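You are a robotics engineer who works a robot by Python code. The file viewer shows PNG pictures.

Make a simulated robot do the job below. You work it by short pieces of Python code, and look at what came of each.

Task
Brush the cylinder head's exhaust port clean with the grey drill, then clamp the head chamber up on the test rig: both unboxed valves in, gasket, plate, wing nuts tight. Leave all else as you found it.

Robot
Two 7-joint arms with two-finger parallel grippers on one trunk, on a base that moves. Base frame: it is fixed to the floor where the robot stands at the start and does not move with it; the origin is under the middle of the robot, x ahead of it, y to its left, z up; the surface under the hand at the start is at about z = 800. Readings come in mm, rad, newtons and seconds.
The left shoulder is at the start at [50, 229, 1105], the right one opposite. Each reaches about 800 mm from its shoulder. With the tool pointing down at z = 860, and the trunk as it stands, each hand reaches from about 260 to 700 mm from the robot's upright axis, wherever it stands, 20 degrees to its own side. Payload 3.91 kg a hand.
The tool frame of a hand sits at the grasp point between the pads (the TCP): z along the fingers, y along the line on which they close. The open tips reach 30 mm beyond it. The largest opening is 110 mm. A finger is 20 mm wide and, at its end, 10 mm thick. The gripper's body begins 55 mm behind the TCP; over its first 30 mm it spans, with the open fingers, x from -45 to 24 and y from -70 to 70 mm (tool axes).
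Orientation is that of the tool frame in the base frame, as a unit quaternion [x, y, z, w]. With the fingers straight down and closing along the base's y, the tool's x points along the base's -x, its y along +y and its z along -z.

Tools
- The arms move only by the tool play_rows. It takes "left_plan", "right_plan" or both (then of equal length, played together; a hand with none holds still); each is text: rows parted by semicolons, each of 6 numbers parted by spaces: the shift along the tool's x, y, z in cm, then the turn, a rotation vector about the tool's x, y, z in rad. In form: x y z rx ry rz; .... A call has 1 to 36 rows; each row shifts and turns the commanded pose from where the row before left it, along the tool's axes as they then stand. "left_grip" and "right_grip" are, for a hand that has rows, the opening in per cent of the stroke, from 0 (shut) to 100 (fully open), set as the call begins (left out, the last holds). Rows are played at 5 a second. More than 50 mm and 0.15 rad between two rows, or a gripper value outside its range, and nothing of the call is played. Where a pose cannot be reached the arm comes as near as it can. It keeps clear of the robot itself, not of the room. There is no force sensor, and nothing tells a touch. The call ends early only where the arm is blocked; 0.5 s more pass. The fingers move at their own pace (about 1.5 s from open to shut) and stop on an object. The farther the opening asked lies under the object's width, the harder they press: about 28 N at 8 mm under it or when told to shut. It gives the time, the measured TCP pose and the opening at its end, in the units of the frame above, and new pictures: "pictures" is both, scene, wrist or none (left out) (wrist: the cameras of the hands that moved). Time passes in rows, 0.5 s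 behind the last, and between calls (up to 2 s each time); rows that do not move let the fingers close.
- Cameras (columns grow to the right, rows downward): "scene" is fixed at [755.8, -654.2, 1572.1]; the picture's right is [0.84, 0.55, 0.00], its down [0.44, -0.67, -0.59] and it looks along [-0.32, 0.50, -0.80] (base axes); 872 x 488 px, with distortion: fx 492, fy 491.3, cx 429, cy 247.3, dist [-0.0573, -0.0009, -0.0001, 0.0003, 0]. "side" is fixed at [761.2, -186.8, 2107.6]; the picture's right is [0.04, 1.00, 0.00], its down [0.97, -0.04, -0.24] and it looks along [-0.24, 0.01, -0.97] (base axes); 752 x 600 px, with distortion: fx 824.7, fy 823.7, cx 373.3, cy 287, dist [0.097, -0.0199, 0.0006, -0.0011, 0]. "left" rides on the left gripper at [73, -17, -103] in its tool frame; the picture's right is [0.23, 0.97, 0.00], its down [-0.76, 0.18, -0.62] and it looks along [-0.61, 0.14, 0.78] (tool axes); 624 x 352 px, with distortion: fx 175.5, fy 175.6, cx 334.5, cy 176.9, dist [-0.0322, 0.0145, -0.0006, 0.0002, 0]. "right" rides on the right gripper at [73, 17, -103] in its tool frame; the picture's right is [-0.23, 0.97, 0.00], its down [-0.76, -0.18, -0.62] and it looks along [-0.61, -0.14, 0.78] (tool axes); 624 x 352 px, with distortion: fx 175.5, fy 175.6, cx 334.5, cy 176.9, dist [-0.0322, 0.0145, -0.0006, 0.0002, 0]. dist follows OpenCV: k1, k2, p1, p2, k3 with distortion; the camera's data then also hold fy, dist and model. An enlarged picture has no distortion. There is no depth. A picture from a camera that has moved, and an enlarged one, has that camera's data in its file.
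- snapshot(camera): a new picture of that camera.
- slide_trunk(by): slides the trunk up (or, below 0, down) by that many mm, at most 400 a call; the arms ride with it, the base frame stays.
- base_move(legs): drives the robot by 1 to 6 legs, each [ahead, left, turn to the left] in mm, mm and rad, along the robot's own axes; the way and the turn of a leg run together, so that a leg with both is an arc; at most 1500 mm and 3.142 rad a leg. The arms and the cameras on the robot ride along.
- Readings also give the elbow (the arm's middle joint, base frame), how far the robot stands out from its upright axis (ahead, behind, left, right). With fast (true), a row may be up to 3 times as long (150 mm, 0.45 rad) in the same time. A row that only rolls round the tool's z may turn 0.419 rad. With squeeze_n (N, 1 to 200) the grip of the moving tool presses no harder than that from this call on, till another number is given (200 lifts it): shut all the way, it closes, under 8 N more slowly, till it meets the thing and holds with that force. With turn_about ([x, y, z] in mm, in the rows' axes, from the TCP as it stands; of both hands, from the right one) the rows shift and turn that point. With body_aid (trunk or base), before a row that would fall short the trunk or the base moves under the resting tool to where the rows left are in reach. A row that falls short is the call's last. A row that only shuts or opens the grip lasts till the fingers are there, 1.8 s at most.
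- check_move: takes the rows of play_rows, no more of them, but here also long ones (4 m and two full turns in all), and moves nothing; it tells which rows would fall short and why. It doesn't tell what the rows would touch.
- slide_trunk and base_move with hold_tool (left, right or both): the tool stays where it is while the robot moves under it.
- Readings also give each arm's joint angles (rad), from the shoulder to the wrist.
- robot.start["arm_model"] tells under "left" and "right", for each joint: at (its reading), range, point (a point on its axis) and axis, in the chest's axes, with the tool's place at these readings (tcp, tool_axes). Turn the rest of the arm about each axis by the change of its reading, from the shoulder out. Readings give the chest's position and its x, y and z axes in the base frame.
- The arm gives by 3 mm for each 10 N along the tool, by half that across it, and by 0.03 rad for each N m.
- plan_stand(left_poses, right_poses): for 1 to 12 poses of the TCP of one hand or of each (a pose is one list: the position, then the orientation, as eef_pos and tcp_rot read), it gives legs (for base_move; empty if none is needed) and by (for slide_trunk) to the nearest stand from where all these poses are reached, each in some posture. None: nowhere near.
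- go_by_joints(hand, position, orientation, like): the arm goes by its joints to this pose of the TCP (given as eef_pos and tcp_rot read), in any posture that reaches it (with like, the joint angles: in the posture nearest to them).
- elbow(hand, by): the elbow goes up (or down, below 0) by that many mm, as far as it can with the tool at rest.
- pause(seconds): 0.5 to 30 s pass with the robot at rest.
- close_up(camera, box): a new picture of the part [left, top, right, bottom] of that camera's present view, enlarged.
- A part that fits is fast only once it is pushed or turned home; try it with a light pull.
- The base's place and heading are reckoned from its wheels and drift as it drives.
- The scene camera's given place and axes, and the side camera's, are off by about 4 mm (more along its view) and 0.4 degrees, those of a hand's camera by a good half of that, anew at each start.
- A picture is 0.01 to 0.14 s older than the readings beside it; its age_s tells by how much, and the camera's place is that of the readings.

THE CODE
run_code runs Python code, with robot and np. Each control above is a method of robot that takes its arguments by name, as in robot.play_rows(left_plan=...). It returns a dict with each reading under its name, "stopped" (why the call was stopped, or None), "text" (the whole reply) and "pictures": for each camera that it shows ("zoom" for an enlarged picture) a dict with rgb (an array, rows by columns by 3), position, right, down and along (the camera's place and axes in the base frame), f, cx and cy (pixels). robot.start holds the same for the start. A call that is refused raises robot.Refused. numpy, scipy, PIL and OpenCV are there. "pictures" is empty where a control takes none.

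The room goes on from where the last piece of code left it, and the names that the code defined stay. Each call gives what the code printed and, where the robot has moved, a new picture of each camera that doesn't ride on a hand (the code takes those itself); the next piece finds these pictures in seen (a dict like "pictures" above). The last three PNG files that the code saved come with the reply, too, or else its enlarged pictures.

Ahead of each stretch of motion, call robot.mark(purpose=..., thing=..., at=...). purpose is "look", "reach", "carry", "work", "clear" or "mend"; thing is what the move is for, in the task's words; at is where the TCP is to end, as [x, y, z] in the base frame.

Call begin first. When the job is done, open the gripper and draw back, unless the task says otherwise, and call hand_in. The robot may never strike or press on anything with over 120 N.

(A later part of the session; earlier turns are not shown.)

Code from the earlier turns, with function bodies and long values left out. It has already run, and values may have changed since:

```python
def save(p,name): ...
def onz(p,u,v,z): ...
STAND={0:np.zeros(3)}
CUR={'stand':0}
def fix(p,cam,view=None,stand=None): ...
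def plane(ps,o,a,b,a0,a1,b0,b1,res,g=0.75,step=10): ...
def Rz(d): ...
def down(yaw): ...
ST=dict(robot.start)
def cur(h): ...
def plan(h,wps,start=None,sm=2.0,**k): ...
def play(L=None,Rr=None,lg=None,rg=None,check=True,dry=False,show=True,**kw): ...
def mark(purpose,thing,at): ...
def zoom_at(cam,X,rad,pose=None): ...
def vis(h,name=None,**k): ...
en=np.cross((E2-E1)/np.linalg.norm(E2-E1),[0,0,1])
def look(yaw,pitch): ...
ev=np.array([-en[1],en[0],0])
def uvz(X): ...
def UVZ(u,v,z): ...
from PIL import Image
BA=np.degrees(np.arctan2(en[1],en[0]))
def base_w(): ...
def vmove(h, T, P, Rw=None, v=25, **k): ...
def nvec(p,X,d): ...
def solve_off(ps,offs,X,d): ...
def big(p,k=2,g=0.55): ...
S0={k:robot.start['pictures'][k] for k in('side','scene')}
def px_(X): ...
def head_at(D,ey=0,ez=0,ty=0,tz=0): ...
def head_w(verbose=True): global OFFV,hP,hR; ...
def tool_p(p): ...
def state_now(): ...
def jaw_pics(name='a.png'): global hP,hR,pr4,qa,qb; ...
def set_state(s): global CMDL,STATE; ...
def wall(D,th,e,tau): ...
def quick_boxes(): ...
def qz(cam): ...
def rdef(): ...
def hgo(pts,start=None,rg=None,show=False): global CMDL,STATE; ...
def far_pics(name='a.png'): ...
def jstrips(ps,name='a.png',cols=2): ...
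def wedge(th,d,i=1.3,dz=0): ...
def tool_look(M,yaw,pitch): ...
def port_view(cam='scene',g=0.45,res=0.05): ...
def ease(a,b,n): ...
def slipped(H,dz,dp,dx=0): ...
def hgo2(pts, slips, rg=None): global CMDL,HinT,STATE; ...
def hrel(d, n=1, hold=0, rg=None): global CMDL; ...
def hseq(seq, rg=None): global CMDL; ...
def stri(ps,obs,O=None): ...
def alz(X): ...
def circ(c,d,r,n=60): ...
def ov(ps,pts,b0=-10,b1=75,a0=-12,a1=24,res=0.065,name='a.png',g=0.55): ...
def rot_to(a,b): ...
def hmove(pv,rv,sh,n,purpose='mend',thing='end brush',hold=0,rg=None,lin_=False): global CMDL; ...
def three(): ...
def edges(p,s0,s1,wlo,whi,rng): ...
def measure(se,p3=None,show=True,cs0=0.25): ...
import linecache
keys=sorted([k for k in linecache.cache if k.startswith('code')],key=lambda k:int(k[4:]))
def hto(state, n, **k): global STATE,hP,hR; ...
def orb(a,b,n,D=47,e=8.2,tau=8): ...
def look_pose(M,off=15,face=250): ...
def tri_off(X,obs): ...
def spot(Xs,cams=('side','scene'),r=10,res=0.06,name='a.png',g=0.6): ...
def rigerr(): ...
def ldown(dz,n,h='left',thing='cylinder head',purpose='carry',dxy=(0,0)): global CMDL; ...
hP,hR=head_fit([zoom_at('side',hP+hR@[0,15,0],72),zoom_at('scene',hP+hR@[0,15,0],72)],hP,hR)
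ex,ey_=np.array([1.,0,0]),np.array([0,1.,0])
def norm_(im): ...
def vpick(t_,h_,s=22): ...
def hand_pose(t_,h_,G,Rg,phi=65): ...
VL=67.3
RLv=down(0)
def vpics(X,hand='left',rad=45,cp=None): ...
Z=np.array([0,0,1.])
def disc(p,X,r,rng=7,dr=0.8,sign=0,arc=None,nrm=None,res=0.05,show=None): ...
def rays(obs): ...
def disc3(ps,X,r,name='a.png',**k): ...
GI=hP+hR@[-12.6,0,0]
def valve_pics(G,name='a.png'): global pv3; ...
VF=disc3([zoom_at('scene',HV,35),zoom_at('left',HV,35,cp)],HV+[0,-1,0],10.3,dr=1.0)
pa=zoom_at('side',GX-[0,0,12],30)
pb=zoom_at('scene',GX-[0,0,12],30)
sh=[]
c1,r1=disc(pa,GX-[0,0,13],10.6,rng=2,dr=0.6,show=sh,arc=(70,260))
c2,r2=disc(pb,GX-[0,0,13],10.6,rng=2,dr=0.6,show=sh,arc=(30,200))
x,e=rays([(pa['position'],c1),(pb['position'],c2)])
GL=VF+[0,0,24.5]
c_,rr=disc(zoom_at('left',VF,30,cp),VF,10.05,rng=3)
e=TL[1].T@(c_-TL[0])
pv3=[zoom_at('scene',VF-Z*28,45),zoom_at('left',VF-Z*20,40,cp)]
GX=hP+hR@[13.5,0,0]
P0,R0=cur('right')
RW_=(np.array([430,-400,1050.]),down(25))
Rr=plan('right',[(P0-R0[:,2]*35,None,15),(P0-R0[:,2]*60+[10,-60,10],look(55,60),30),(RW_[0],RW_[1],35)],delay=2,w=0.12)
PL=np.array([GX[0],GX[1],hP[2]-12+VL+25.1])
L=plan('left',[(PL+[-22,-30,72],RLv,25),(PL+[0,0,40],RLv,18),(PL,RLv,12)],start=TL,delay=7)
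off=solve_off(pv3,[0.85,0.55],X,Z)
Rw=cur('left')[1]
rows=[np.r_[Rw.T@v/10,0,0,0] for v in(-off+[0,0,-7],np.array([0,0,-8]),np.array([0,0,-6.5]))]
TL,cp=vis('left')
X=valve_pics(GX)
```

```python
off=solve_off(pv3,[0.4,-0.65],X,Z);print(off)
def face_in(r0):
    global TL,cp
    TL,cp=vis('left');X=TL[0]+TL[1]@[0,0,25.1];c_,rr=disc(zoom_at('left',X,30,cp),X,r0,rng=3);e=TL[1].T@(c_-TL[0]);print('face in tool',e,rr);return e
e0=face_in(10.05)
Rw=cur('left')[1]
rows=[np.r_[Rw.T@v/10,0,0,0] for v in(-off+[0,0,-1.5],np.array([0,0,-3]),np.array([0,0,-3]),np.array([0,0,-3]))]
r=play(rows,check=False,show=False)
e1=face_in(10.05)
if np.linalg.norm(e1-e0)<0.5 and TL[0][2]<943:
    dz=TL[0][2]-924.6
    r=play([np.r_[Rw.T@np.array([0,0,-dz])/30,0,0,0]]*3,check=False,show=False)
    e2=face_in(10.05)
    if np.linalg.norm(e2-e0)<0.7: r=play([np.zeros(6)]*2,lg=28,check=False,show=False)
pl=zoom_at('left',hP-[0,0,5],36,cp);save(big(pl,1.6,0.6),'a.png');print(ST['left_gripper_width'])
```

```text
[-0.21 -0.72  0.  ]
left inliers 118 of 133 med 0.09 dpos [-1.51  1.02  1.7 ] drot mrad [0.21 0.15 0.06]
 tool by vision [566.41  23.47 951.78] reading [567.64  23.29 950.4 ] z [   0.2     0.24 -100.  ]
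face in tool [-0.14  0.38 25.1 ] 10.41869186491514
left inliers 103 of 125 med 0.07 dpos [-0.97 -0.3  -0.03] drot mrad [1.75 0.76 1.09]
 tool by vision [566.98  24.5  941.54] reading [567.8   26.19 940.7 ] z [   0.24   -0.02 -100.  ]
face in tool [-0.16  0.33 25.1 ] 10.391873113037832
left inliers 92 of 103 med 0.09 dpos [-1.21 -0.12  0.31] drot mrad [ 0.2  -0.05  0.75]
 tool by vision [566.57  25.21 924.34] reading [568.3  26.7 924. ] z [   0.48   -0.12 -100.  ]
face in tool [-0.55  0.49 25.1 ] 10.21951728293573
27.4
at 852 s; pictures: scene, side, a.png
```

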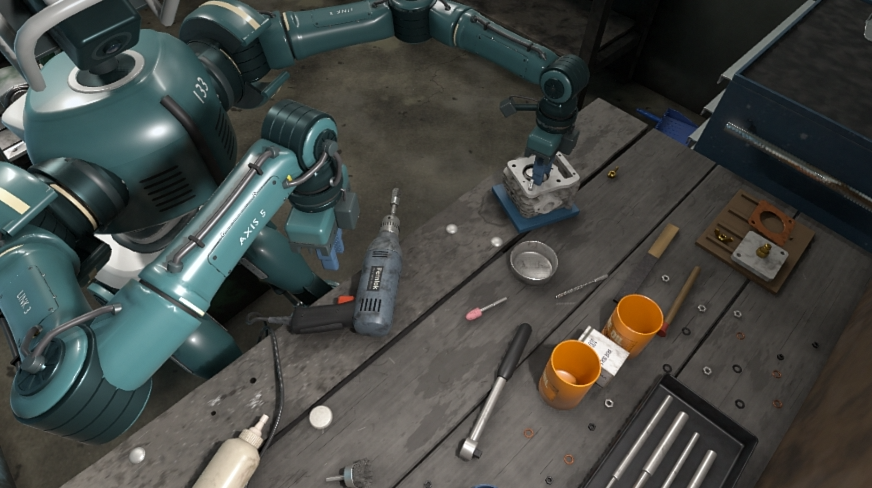

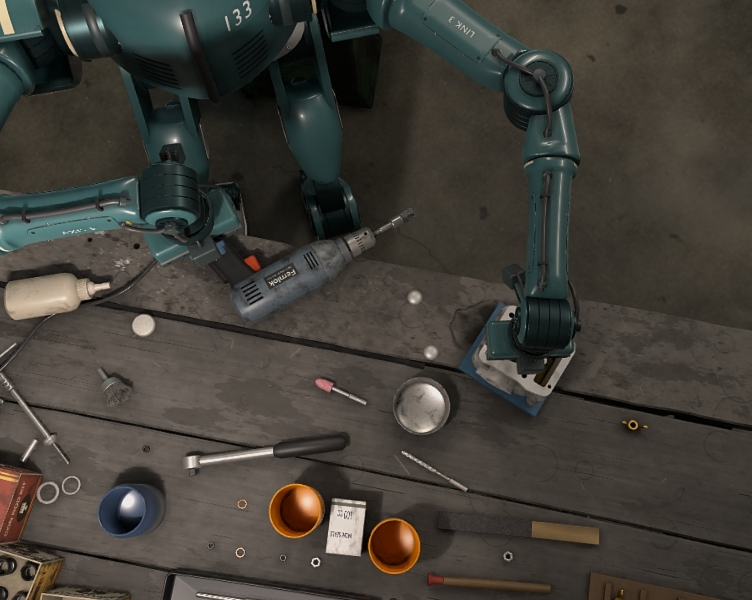

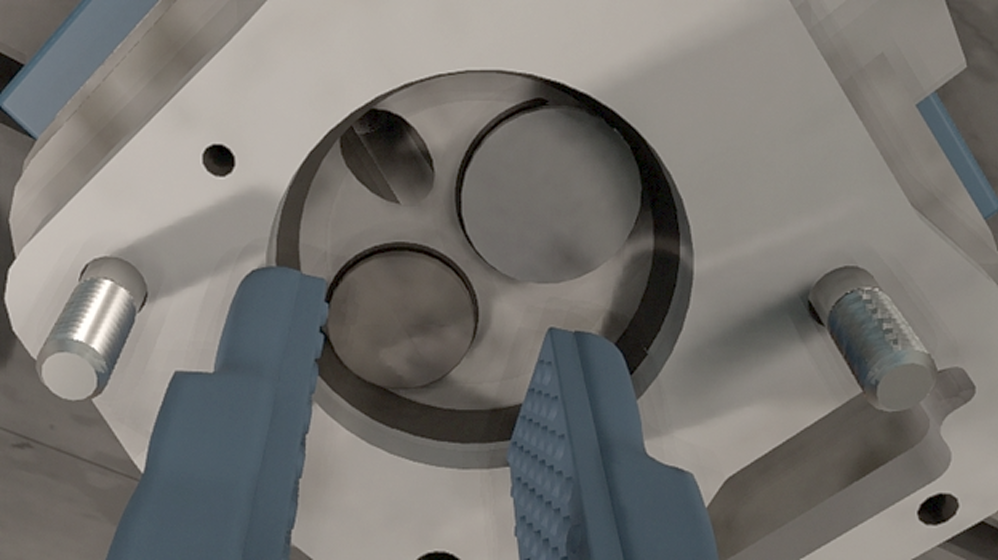

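```python
p=zoom_at('scene',[990,200,815],130);save(big(p,1.6,0.6),'a.png')
pt=[zoom_at('scene',[1005,255,820],65),zoom_at('scene',[997,150,825],65),zoom_at('scene',[926,157,820],50)]
Image.fromarray(plane(pt+[p],[990,200,818],ex,ey_,-110,110,-130,130,0.2,g=0.6,step=10)).save('b.png')
print('BA',BA,'en',en,'ev',ev);print('base',base_w(),uvz([*base_w()[:2],0]))
print({k:np.round(v,3) for k,v in STAND.items()} if isinstance(STAND,dict) else STAND)
for k in ST:
    if 'stand' in k or 'reach' in k or 'out' in k or 'elbow' in k or 'chest' in k or 'base' in k: print(k,ST[k])
for n,X in(('gasket',[1005,255,0]),('plate',[997,150,0]),('nut',[926,157,0]),('nut2',[671,215,0]),('rig',hP)): print(n,uvz(X).round(0))
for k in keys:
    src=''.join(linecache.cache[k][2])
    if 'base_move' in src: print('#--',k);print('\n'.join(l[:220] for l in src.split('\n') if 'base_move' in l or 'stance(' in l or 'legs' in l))
```

```text
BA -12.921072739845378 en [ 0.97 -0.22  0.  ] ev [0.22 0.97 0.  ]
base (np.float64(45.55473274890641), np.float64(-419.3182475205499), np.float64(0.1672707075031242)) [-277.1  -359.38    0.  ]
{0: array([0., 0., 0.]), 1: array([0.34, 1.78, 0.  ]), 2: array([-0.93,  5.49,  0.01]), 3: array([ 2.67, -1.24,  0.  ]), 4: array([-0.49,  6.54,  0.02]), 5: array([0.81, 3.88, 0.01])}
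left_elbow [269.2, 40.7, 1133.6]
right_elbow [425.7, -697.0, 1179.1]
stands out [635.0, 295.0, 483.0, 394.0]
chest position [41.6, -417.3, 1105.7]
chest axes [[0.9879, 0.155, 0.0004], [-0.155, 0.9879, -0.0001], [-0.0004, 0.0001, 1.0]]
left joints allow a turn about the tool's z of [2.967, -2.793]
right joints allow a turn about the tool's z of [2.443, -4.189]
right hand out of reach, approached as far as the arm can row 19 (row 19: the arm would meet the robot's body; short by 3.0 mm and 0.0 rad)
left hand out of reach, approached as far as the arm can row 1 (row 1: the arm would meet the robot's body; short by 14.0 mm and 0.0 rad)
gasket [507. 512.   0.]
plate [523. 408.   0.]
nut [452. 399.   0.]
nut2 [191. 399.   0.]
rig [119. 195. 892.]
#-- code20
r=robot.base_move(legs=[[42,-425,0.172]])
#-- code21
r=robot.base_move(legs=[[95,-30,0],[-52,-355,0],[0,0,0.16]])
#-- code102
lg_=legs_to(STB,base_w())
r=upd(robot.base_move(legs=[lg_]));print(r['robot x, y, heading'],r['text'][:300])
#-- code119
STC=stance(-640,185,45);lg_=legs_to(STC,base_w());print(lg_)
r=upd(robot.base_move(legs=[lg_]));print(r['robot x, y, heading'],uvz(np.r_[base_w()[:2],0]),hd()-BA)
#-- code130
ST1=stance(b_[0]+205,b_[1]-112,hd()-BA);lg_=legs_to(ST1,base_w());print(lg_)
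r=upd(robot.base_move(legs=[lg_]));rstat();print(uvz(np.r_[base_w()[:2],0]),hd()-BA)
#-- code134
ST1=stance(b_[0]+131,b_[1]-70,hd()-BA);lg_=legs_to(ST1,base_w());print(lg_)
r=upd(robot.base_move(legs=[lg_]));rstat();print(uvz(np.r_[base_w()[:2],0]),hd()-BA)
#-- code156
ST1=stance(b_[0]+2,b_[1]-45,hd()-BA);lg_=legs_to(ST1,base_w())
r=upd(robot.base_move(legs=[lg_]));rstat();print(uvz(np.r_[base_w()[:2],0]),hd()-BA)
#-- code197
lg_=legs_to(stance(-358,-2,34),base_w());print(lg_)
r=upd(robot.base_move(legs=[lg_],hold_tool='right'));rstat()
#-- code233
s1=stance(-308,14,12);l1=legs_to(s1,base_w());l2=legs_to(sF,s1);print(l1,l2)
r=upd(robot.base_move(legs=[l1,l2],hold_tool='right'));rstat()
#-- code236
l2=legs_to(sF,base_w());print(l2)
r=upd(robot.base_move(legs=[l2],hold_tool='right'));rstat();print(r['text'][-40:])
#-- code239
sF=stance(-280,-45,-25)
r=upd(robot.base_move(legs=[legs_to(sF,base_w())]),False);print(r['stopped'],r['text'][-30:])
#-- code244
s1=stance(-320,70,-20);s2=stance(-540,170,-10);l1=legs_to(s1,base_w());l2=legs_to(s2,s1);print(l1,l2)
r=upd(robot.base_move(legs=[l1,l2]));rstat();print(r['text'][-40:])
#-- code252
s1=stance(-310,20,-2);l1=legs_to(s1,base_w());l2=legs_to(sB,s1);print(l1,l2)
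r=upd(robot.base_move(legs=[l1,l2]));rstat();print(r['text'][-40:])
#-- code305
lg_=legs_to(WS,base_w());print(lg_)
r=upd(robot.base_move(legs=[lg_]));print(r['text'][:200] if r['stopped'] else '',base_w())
at 852 s; pictures: a.png, b.png
```

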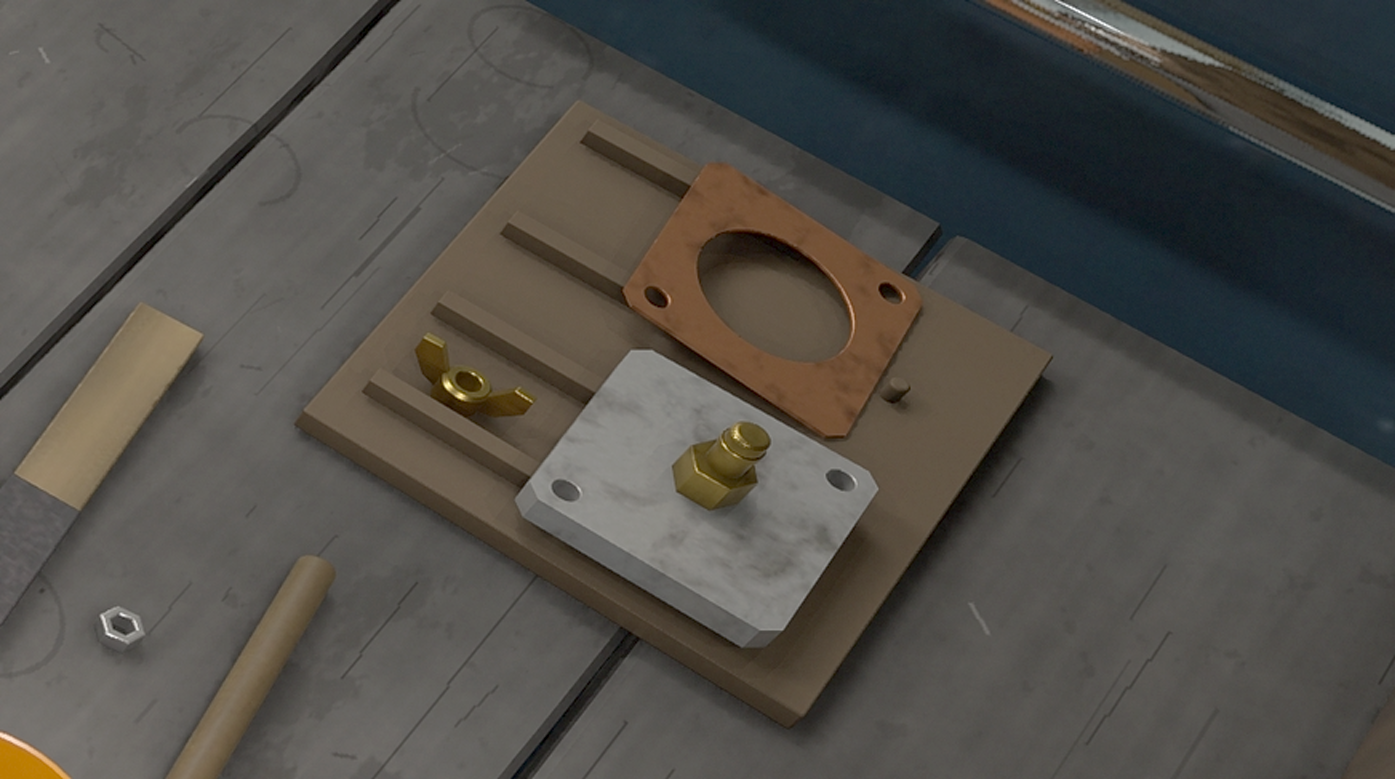

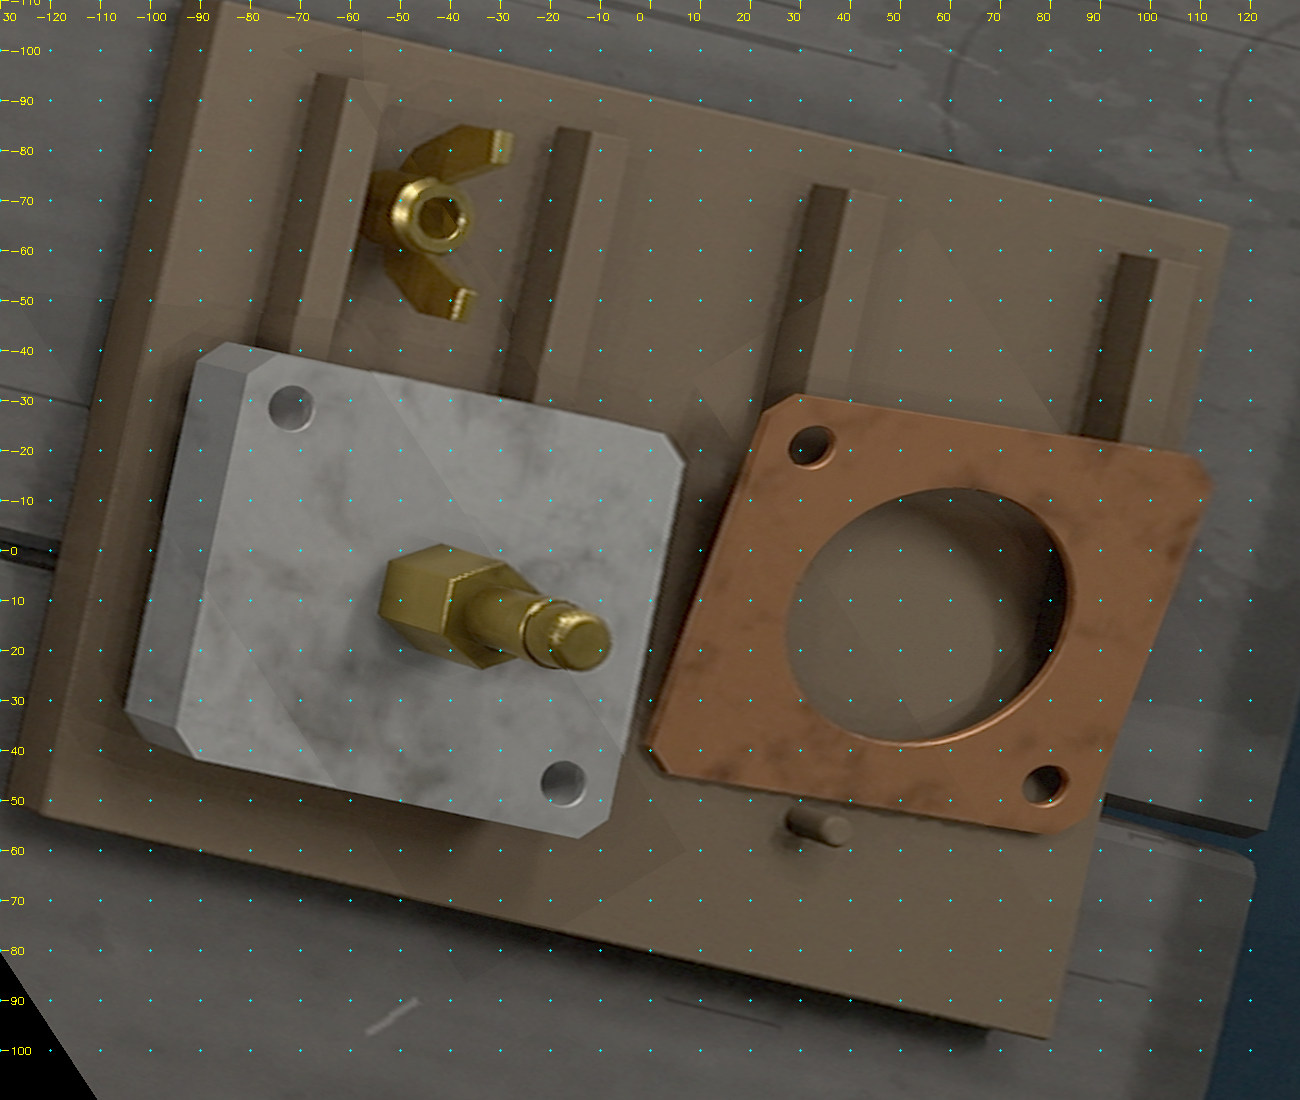

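```python
Pl=cur('left')[0]
pa=zoom_at('side',UVZ(-30,-400,650),130);pb=zoom_at('scene',UVZ(-30,-400,650),190)
qa=big(pa,1.4,0.45);qb=big(pb,1.5,0.45);save(qa,'a.png');save(qb,'b.png')
q=fix(robot.snapshot(camera='right')['pictures']['right'],'right');save(big(q,2,0.5),'c.png')
sc=fix(S0['scene'],'scene')
for px in((570,116),(397,22),(600,97),(650,128),(690,145),(720,85)):
    print(px,uvz(onz(sc,*px,0)).round(0),uvz(onz(sc,*px,799)).round(0))
```

```text
(570, 116) [-477. 1464.    0.] [  3. 501. 799.]
(397, 22) [-1759.  1437.     0.] [-627.  488.  799.]
(600, 97) [-463. 1710.    0.] [ 10. 622. 799.]
(650, 128) [-148. 1684.    0.] [165. 609. 799.]
(690, 145) [  54. 1719.    0.] [265. 626. 799.]
(720, 85) [ -71. 2306.    0.] [203. 915. 799.]
at 852 s; pictures: a.png, b.png, c.png
```

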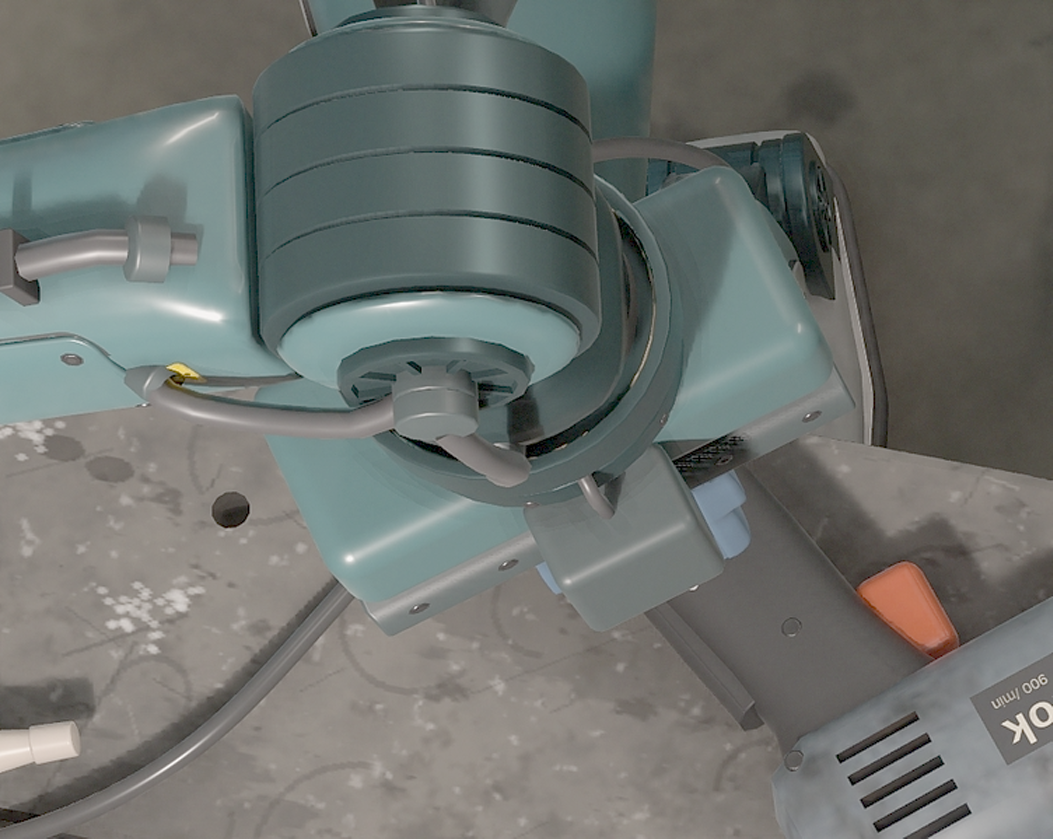

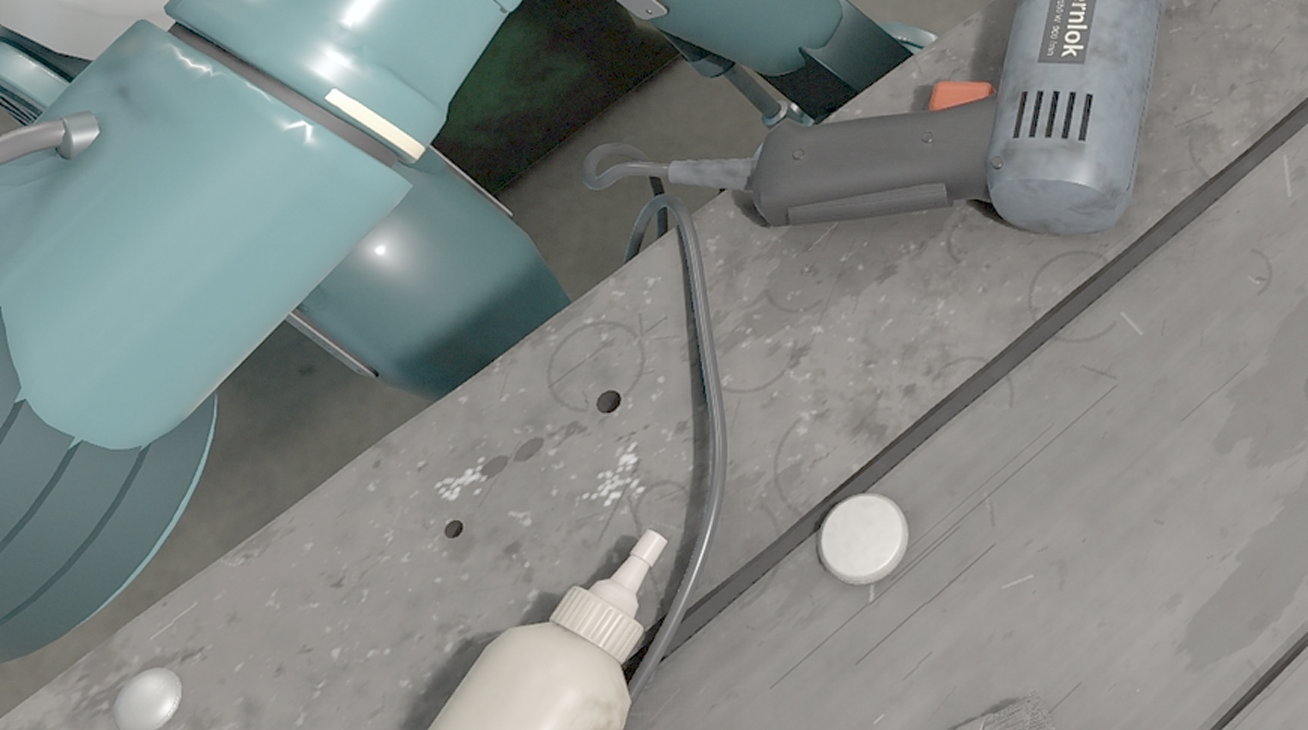

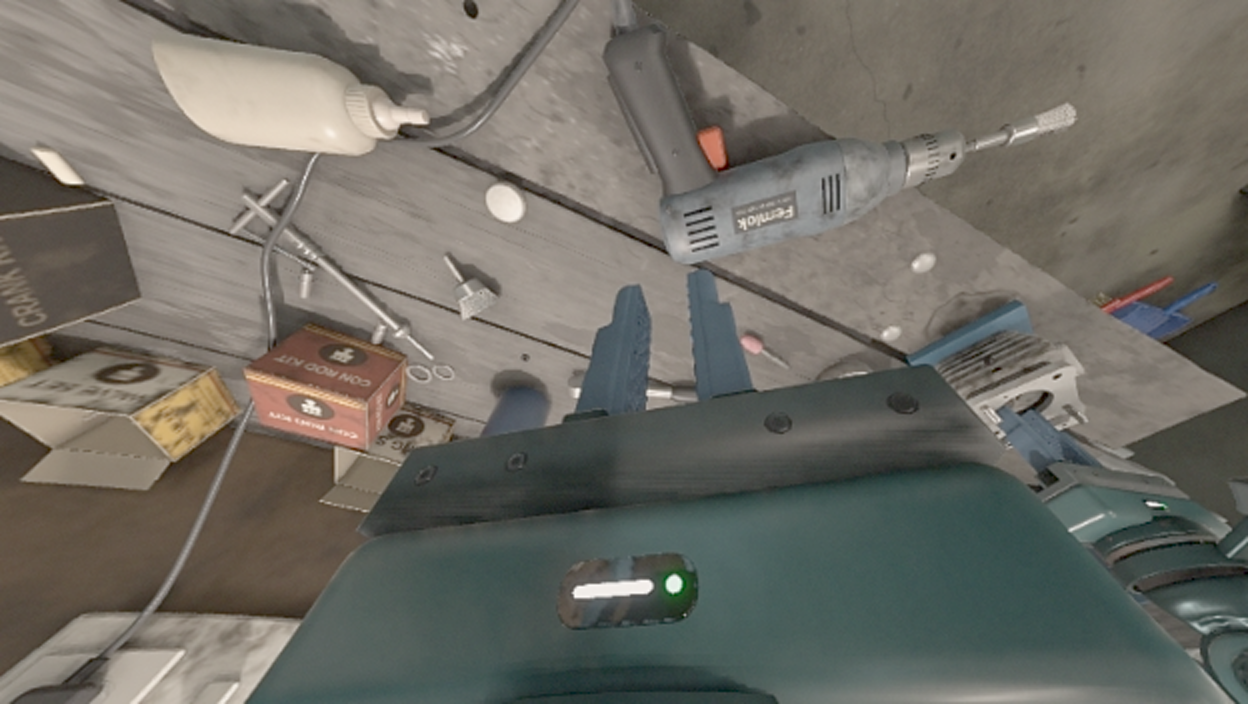

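```python
def rel2w(x,y,z,b=None):
    b=b or base_w();return np.array([b[0],b[1],0])+Rz(np.degrees(b[2]))@[x,y,z]
hd0=np.degrees(base_w()[2])
PLt=rel2w(470,330,1040);PRt=rel2w(420,-240,1060)
L=plan('left',[(Pl+[0,0,55],RLv,20),(PLt,down(hd0+25),30)],w=0.1)
Rr=plan('right',[(PRt,down(hd0),25)],w=0.1)
mark('clear','valve',PLt)
r=play(L,Rr)
VB_=disc3([zoom_at('side',GX-[0,0,10],30),zoom_at('scene',GX-[0,0,10],30)],GX-[0,0,10],10.0,rng=2,name=None,arc=(60,220));print('exhaust face',hR.T@(VB_-hP))
VA_=disc3([zoom_at('side',GI-[0,0,10],30),zoom_at('scene',GI-[0,0,10],30)],GI-[0,0,10],11.5,rng=2,name=None);print('intake face',hR.T@(VA_-hP))
save(big(zoom_at('scene',hP,38),1.2,0.6),'c.png')
pa=zoom_at('side',UVZ(-30,-380,600),130);pb=zoom_at('scene',UVZ(-30,-380,600),200)
qa=big(pa,1.4,0.45);qb=big(pb,1.5,0.45);save(qa,'a.png');save(qb,'b.png')
```

```text
t 855.1 stopped: None
  left [ 454.91  -18.03 1039.7 ] yaw 34.5 z [   0.25   -0.13 -100.  ] w 27.9 q [ 1.96  1.02 -1.72  1.63  1.78 -1.74  1.05]
  right [ 501.93 -586.72 1059.8 ] yaw 9.7 z [  -0.42    0.16 -100.  ] w 18.4 q [ 1.85  0.93 -1.46  1.85  1.83 -1.84  0.96]
disc [566.13  24.84 883.83] resid [0.13, 0.13] radii [np.float64(10.16), np.float64(9.79)]
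exhaust face [13.48 -0.19 -8.62]
disc [545.19  40.   883.14] resid [0.08, 0.08] radii [np.float64(11.39), np.float64(11.34)]
intake face [-12.37   0.    -9.32]
at 855 s; pictures: scene, side, c.png, a.png, b.png
```

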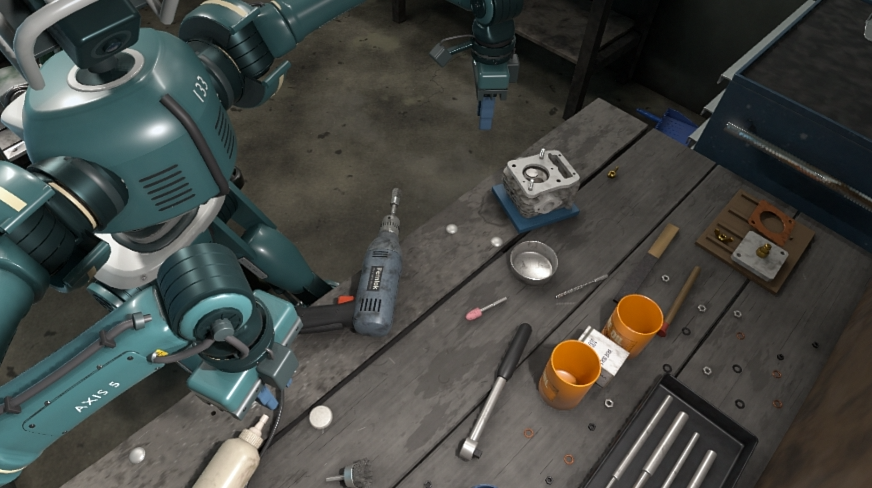

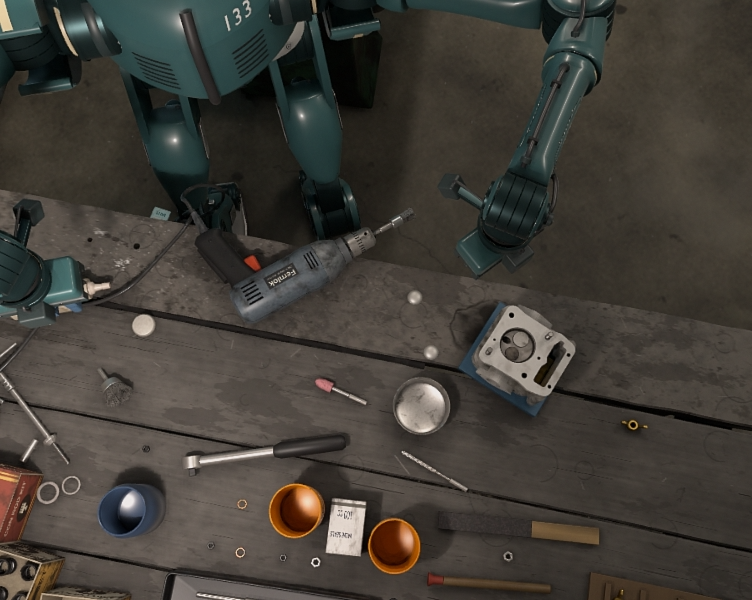

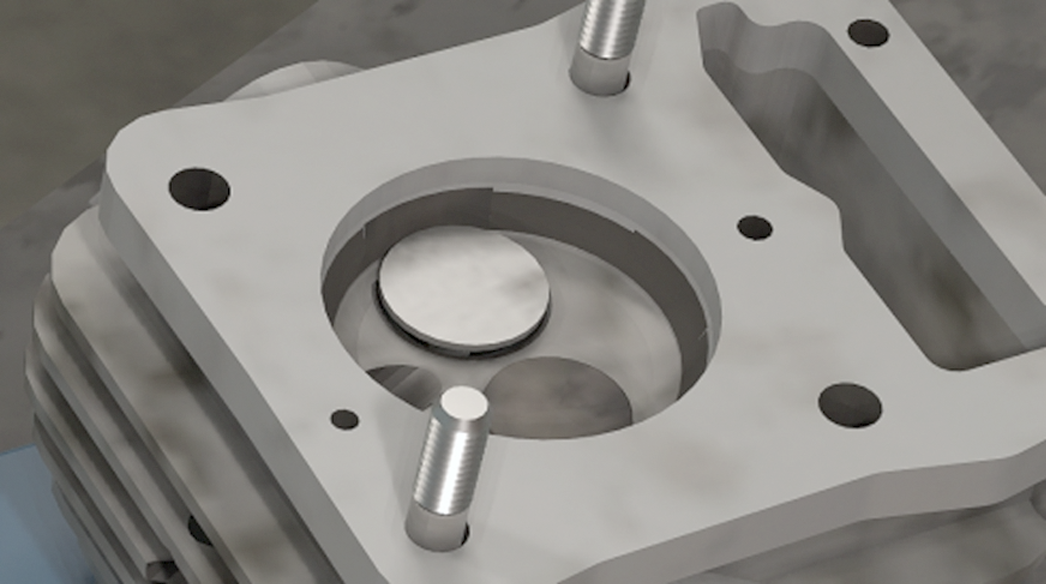

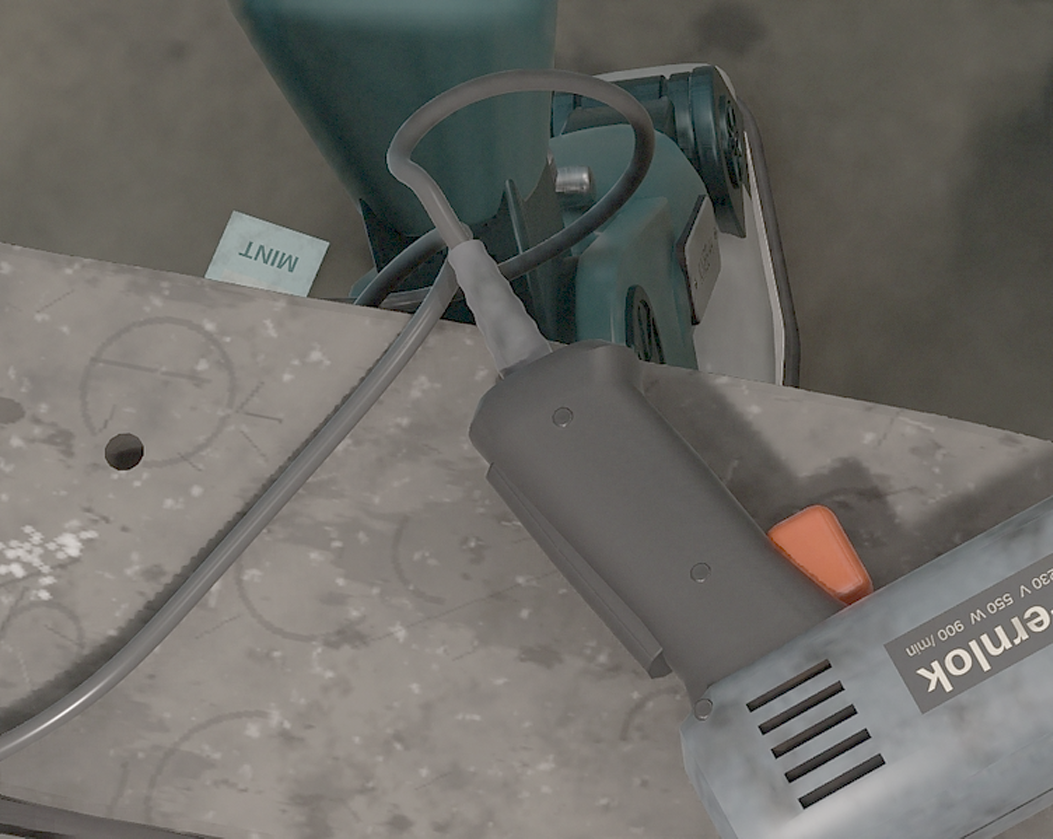

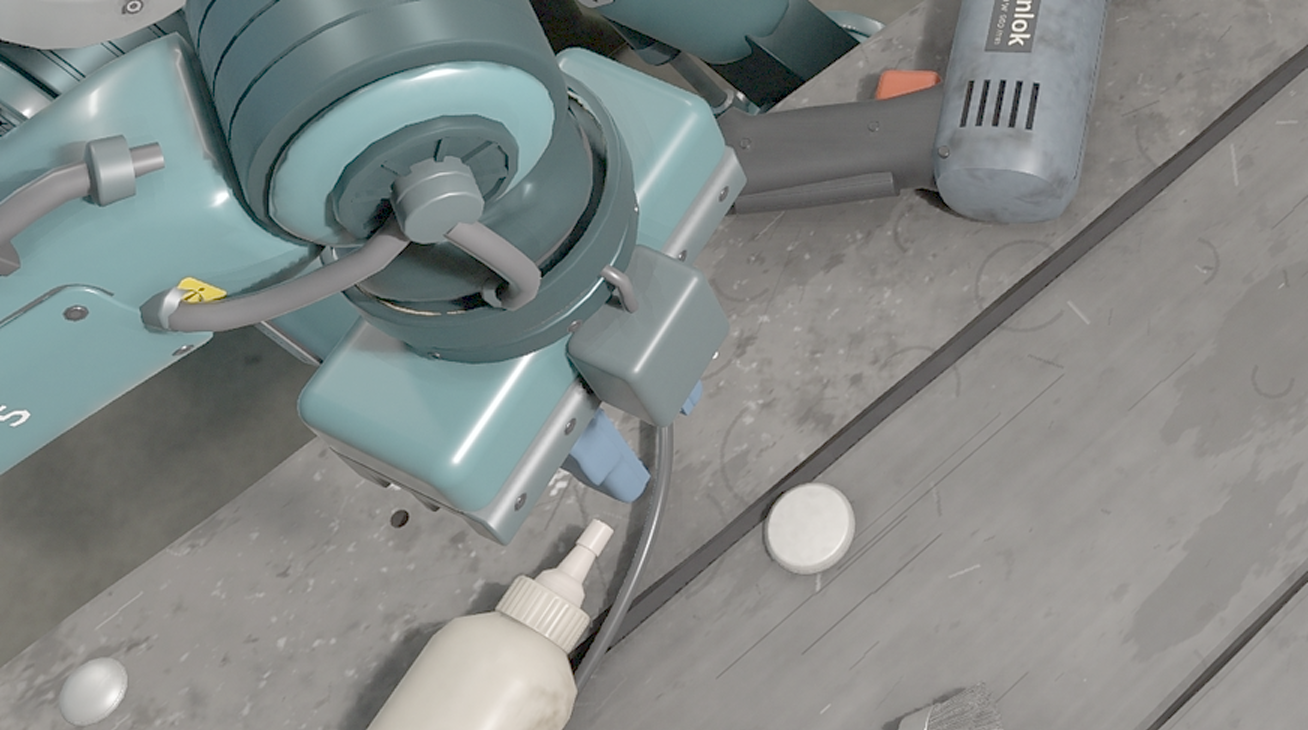

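```python
import inspect
print(CUR.keys())
a=robot.snapshot(camera='scene')['pictures']['scene']; b=robot.snapshot(camera='side')['pictures']['side']
from PIL import Image
Image.fromarray(a['rgb']).resize((1744,976),Image.LANCZOS).save('a.png'); Image.fromarray(b['rgb']).resize((1504,1200),Image.LANCZOS).save('b.png')
```

```text
dict_keys(['stand'])
at 855 s; pictures: a.png, b.png
```

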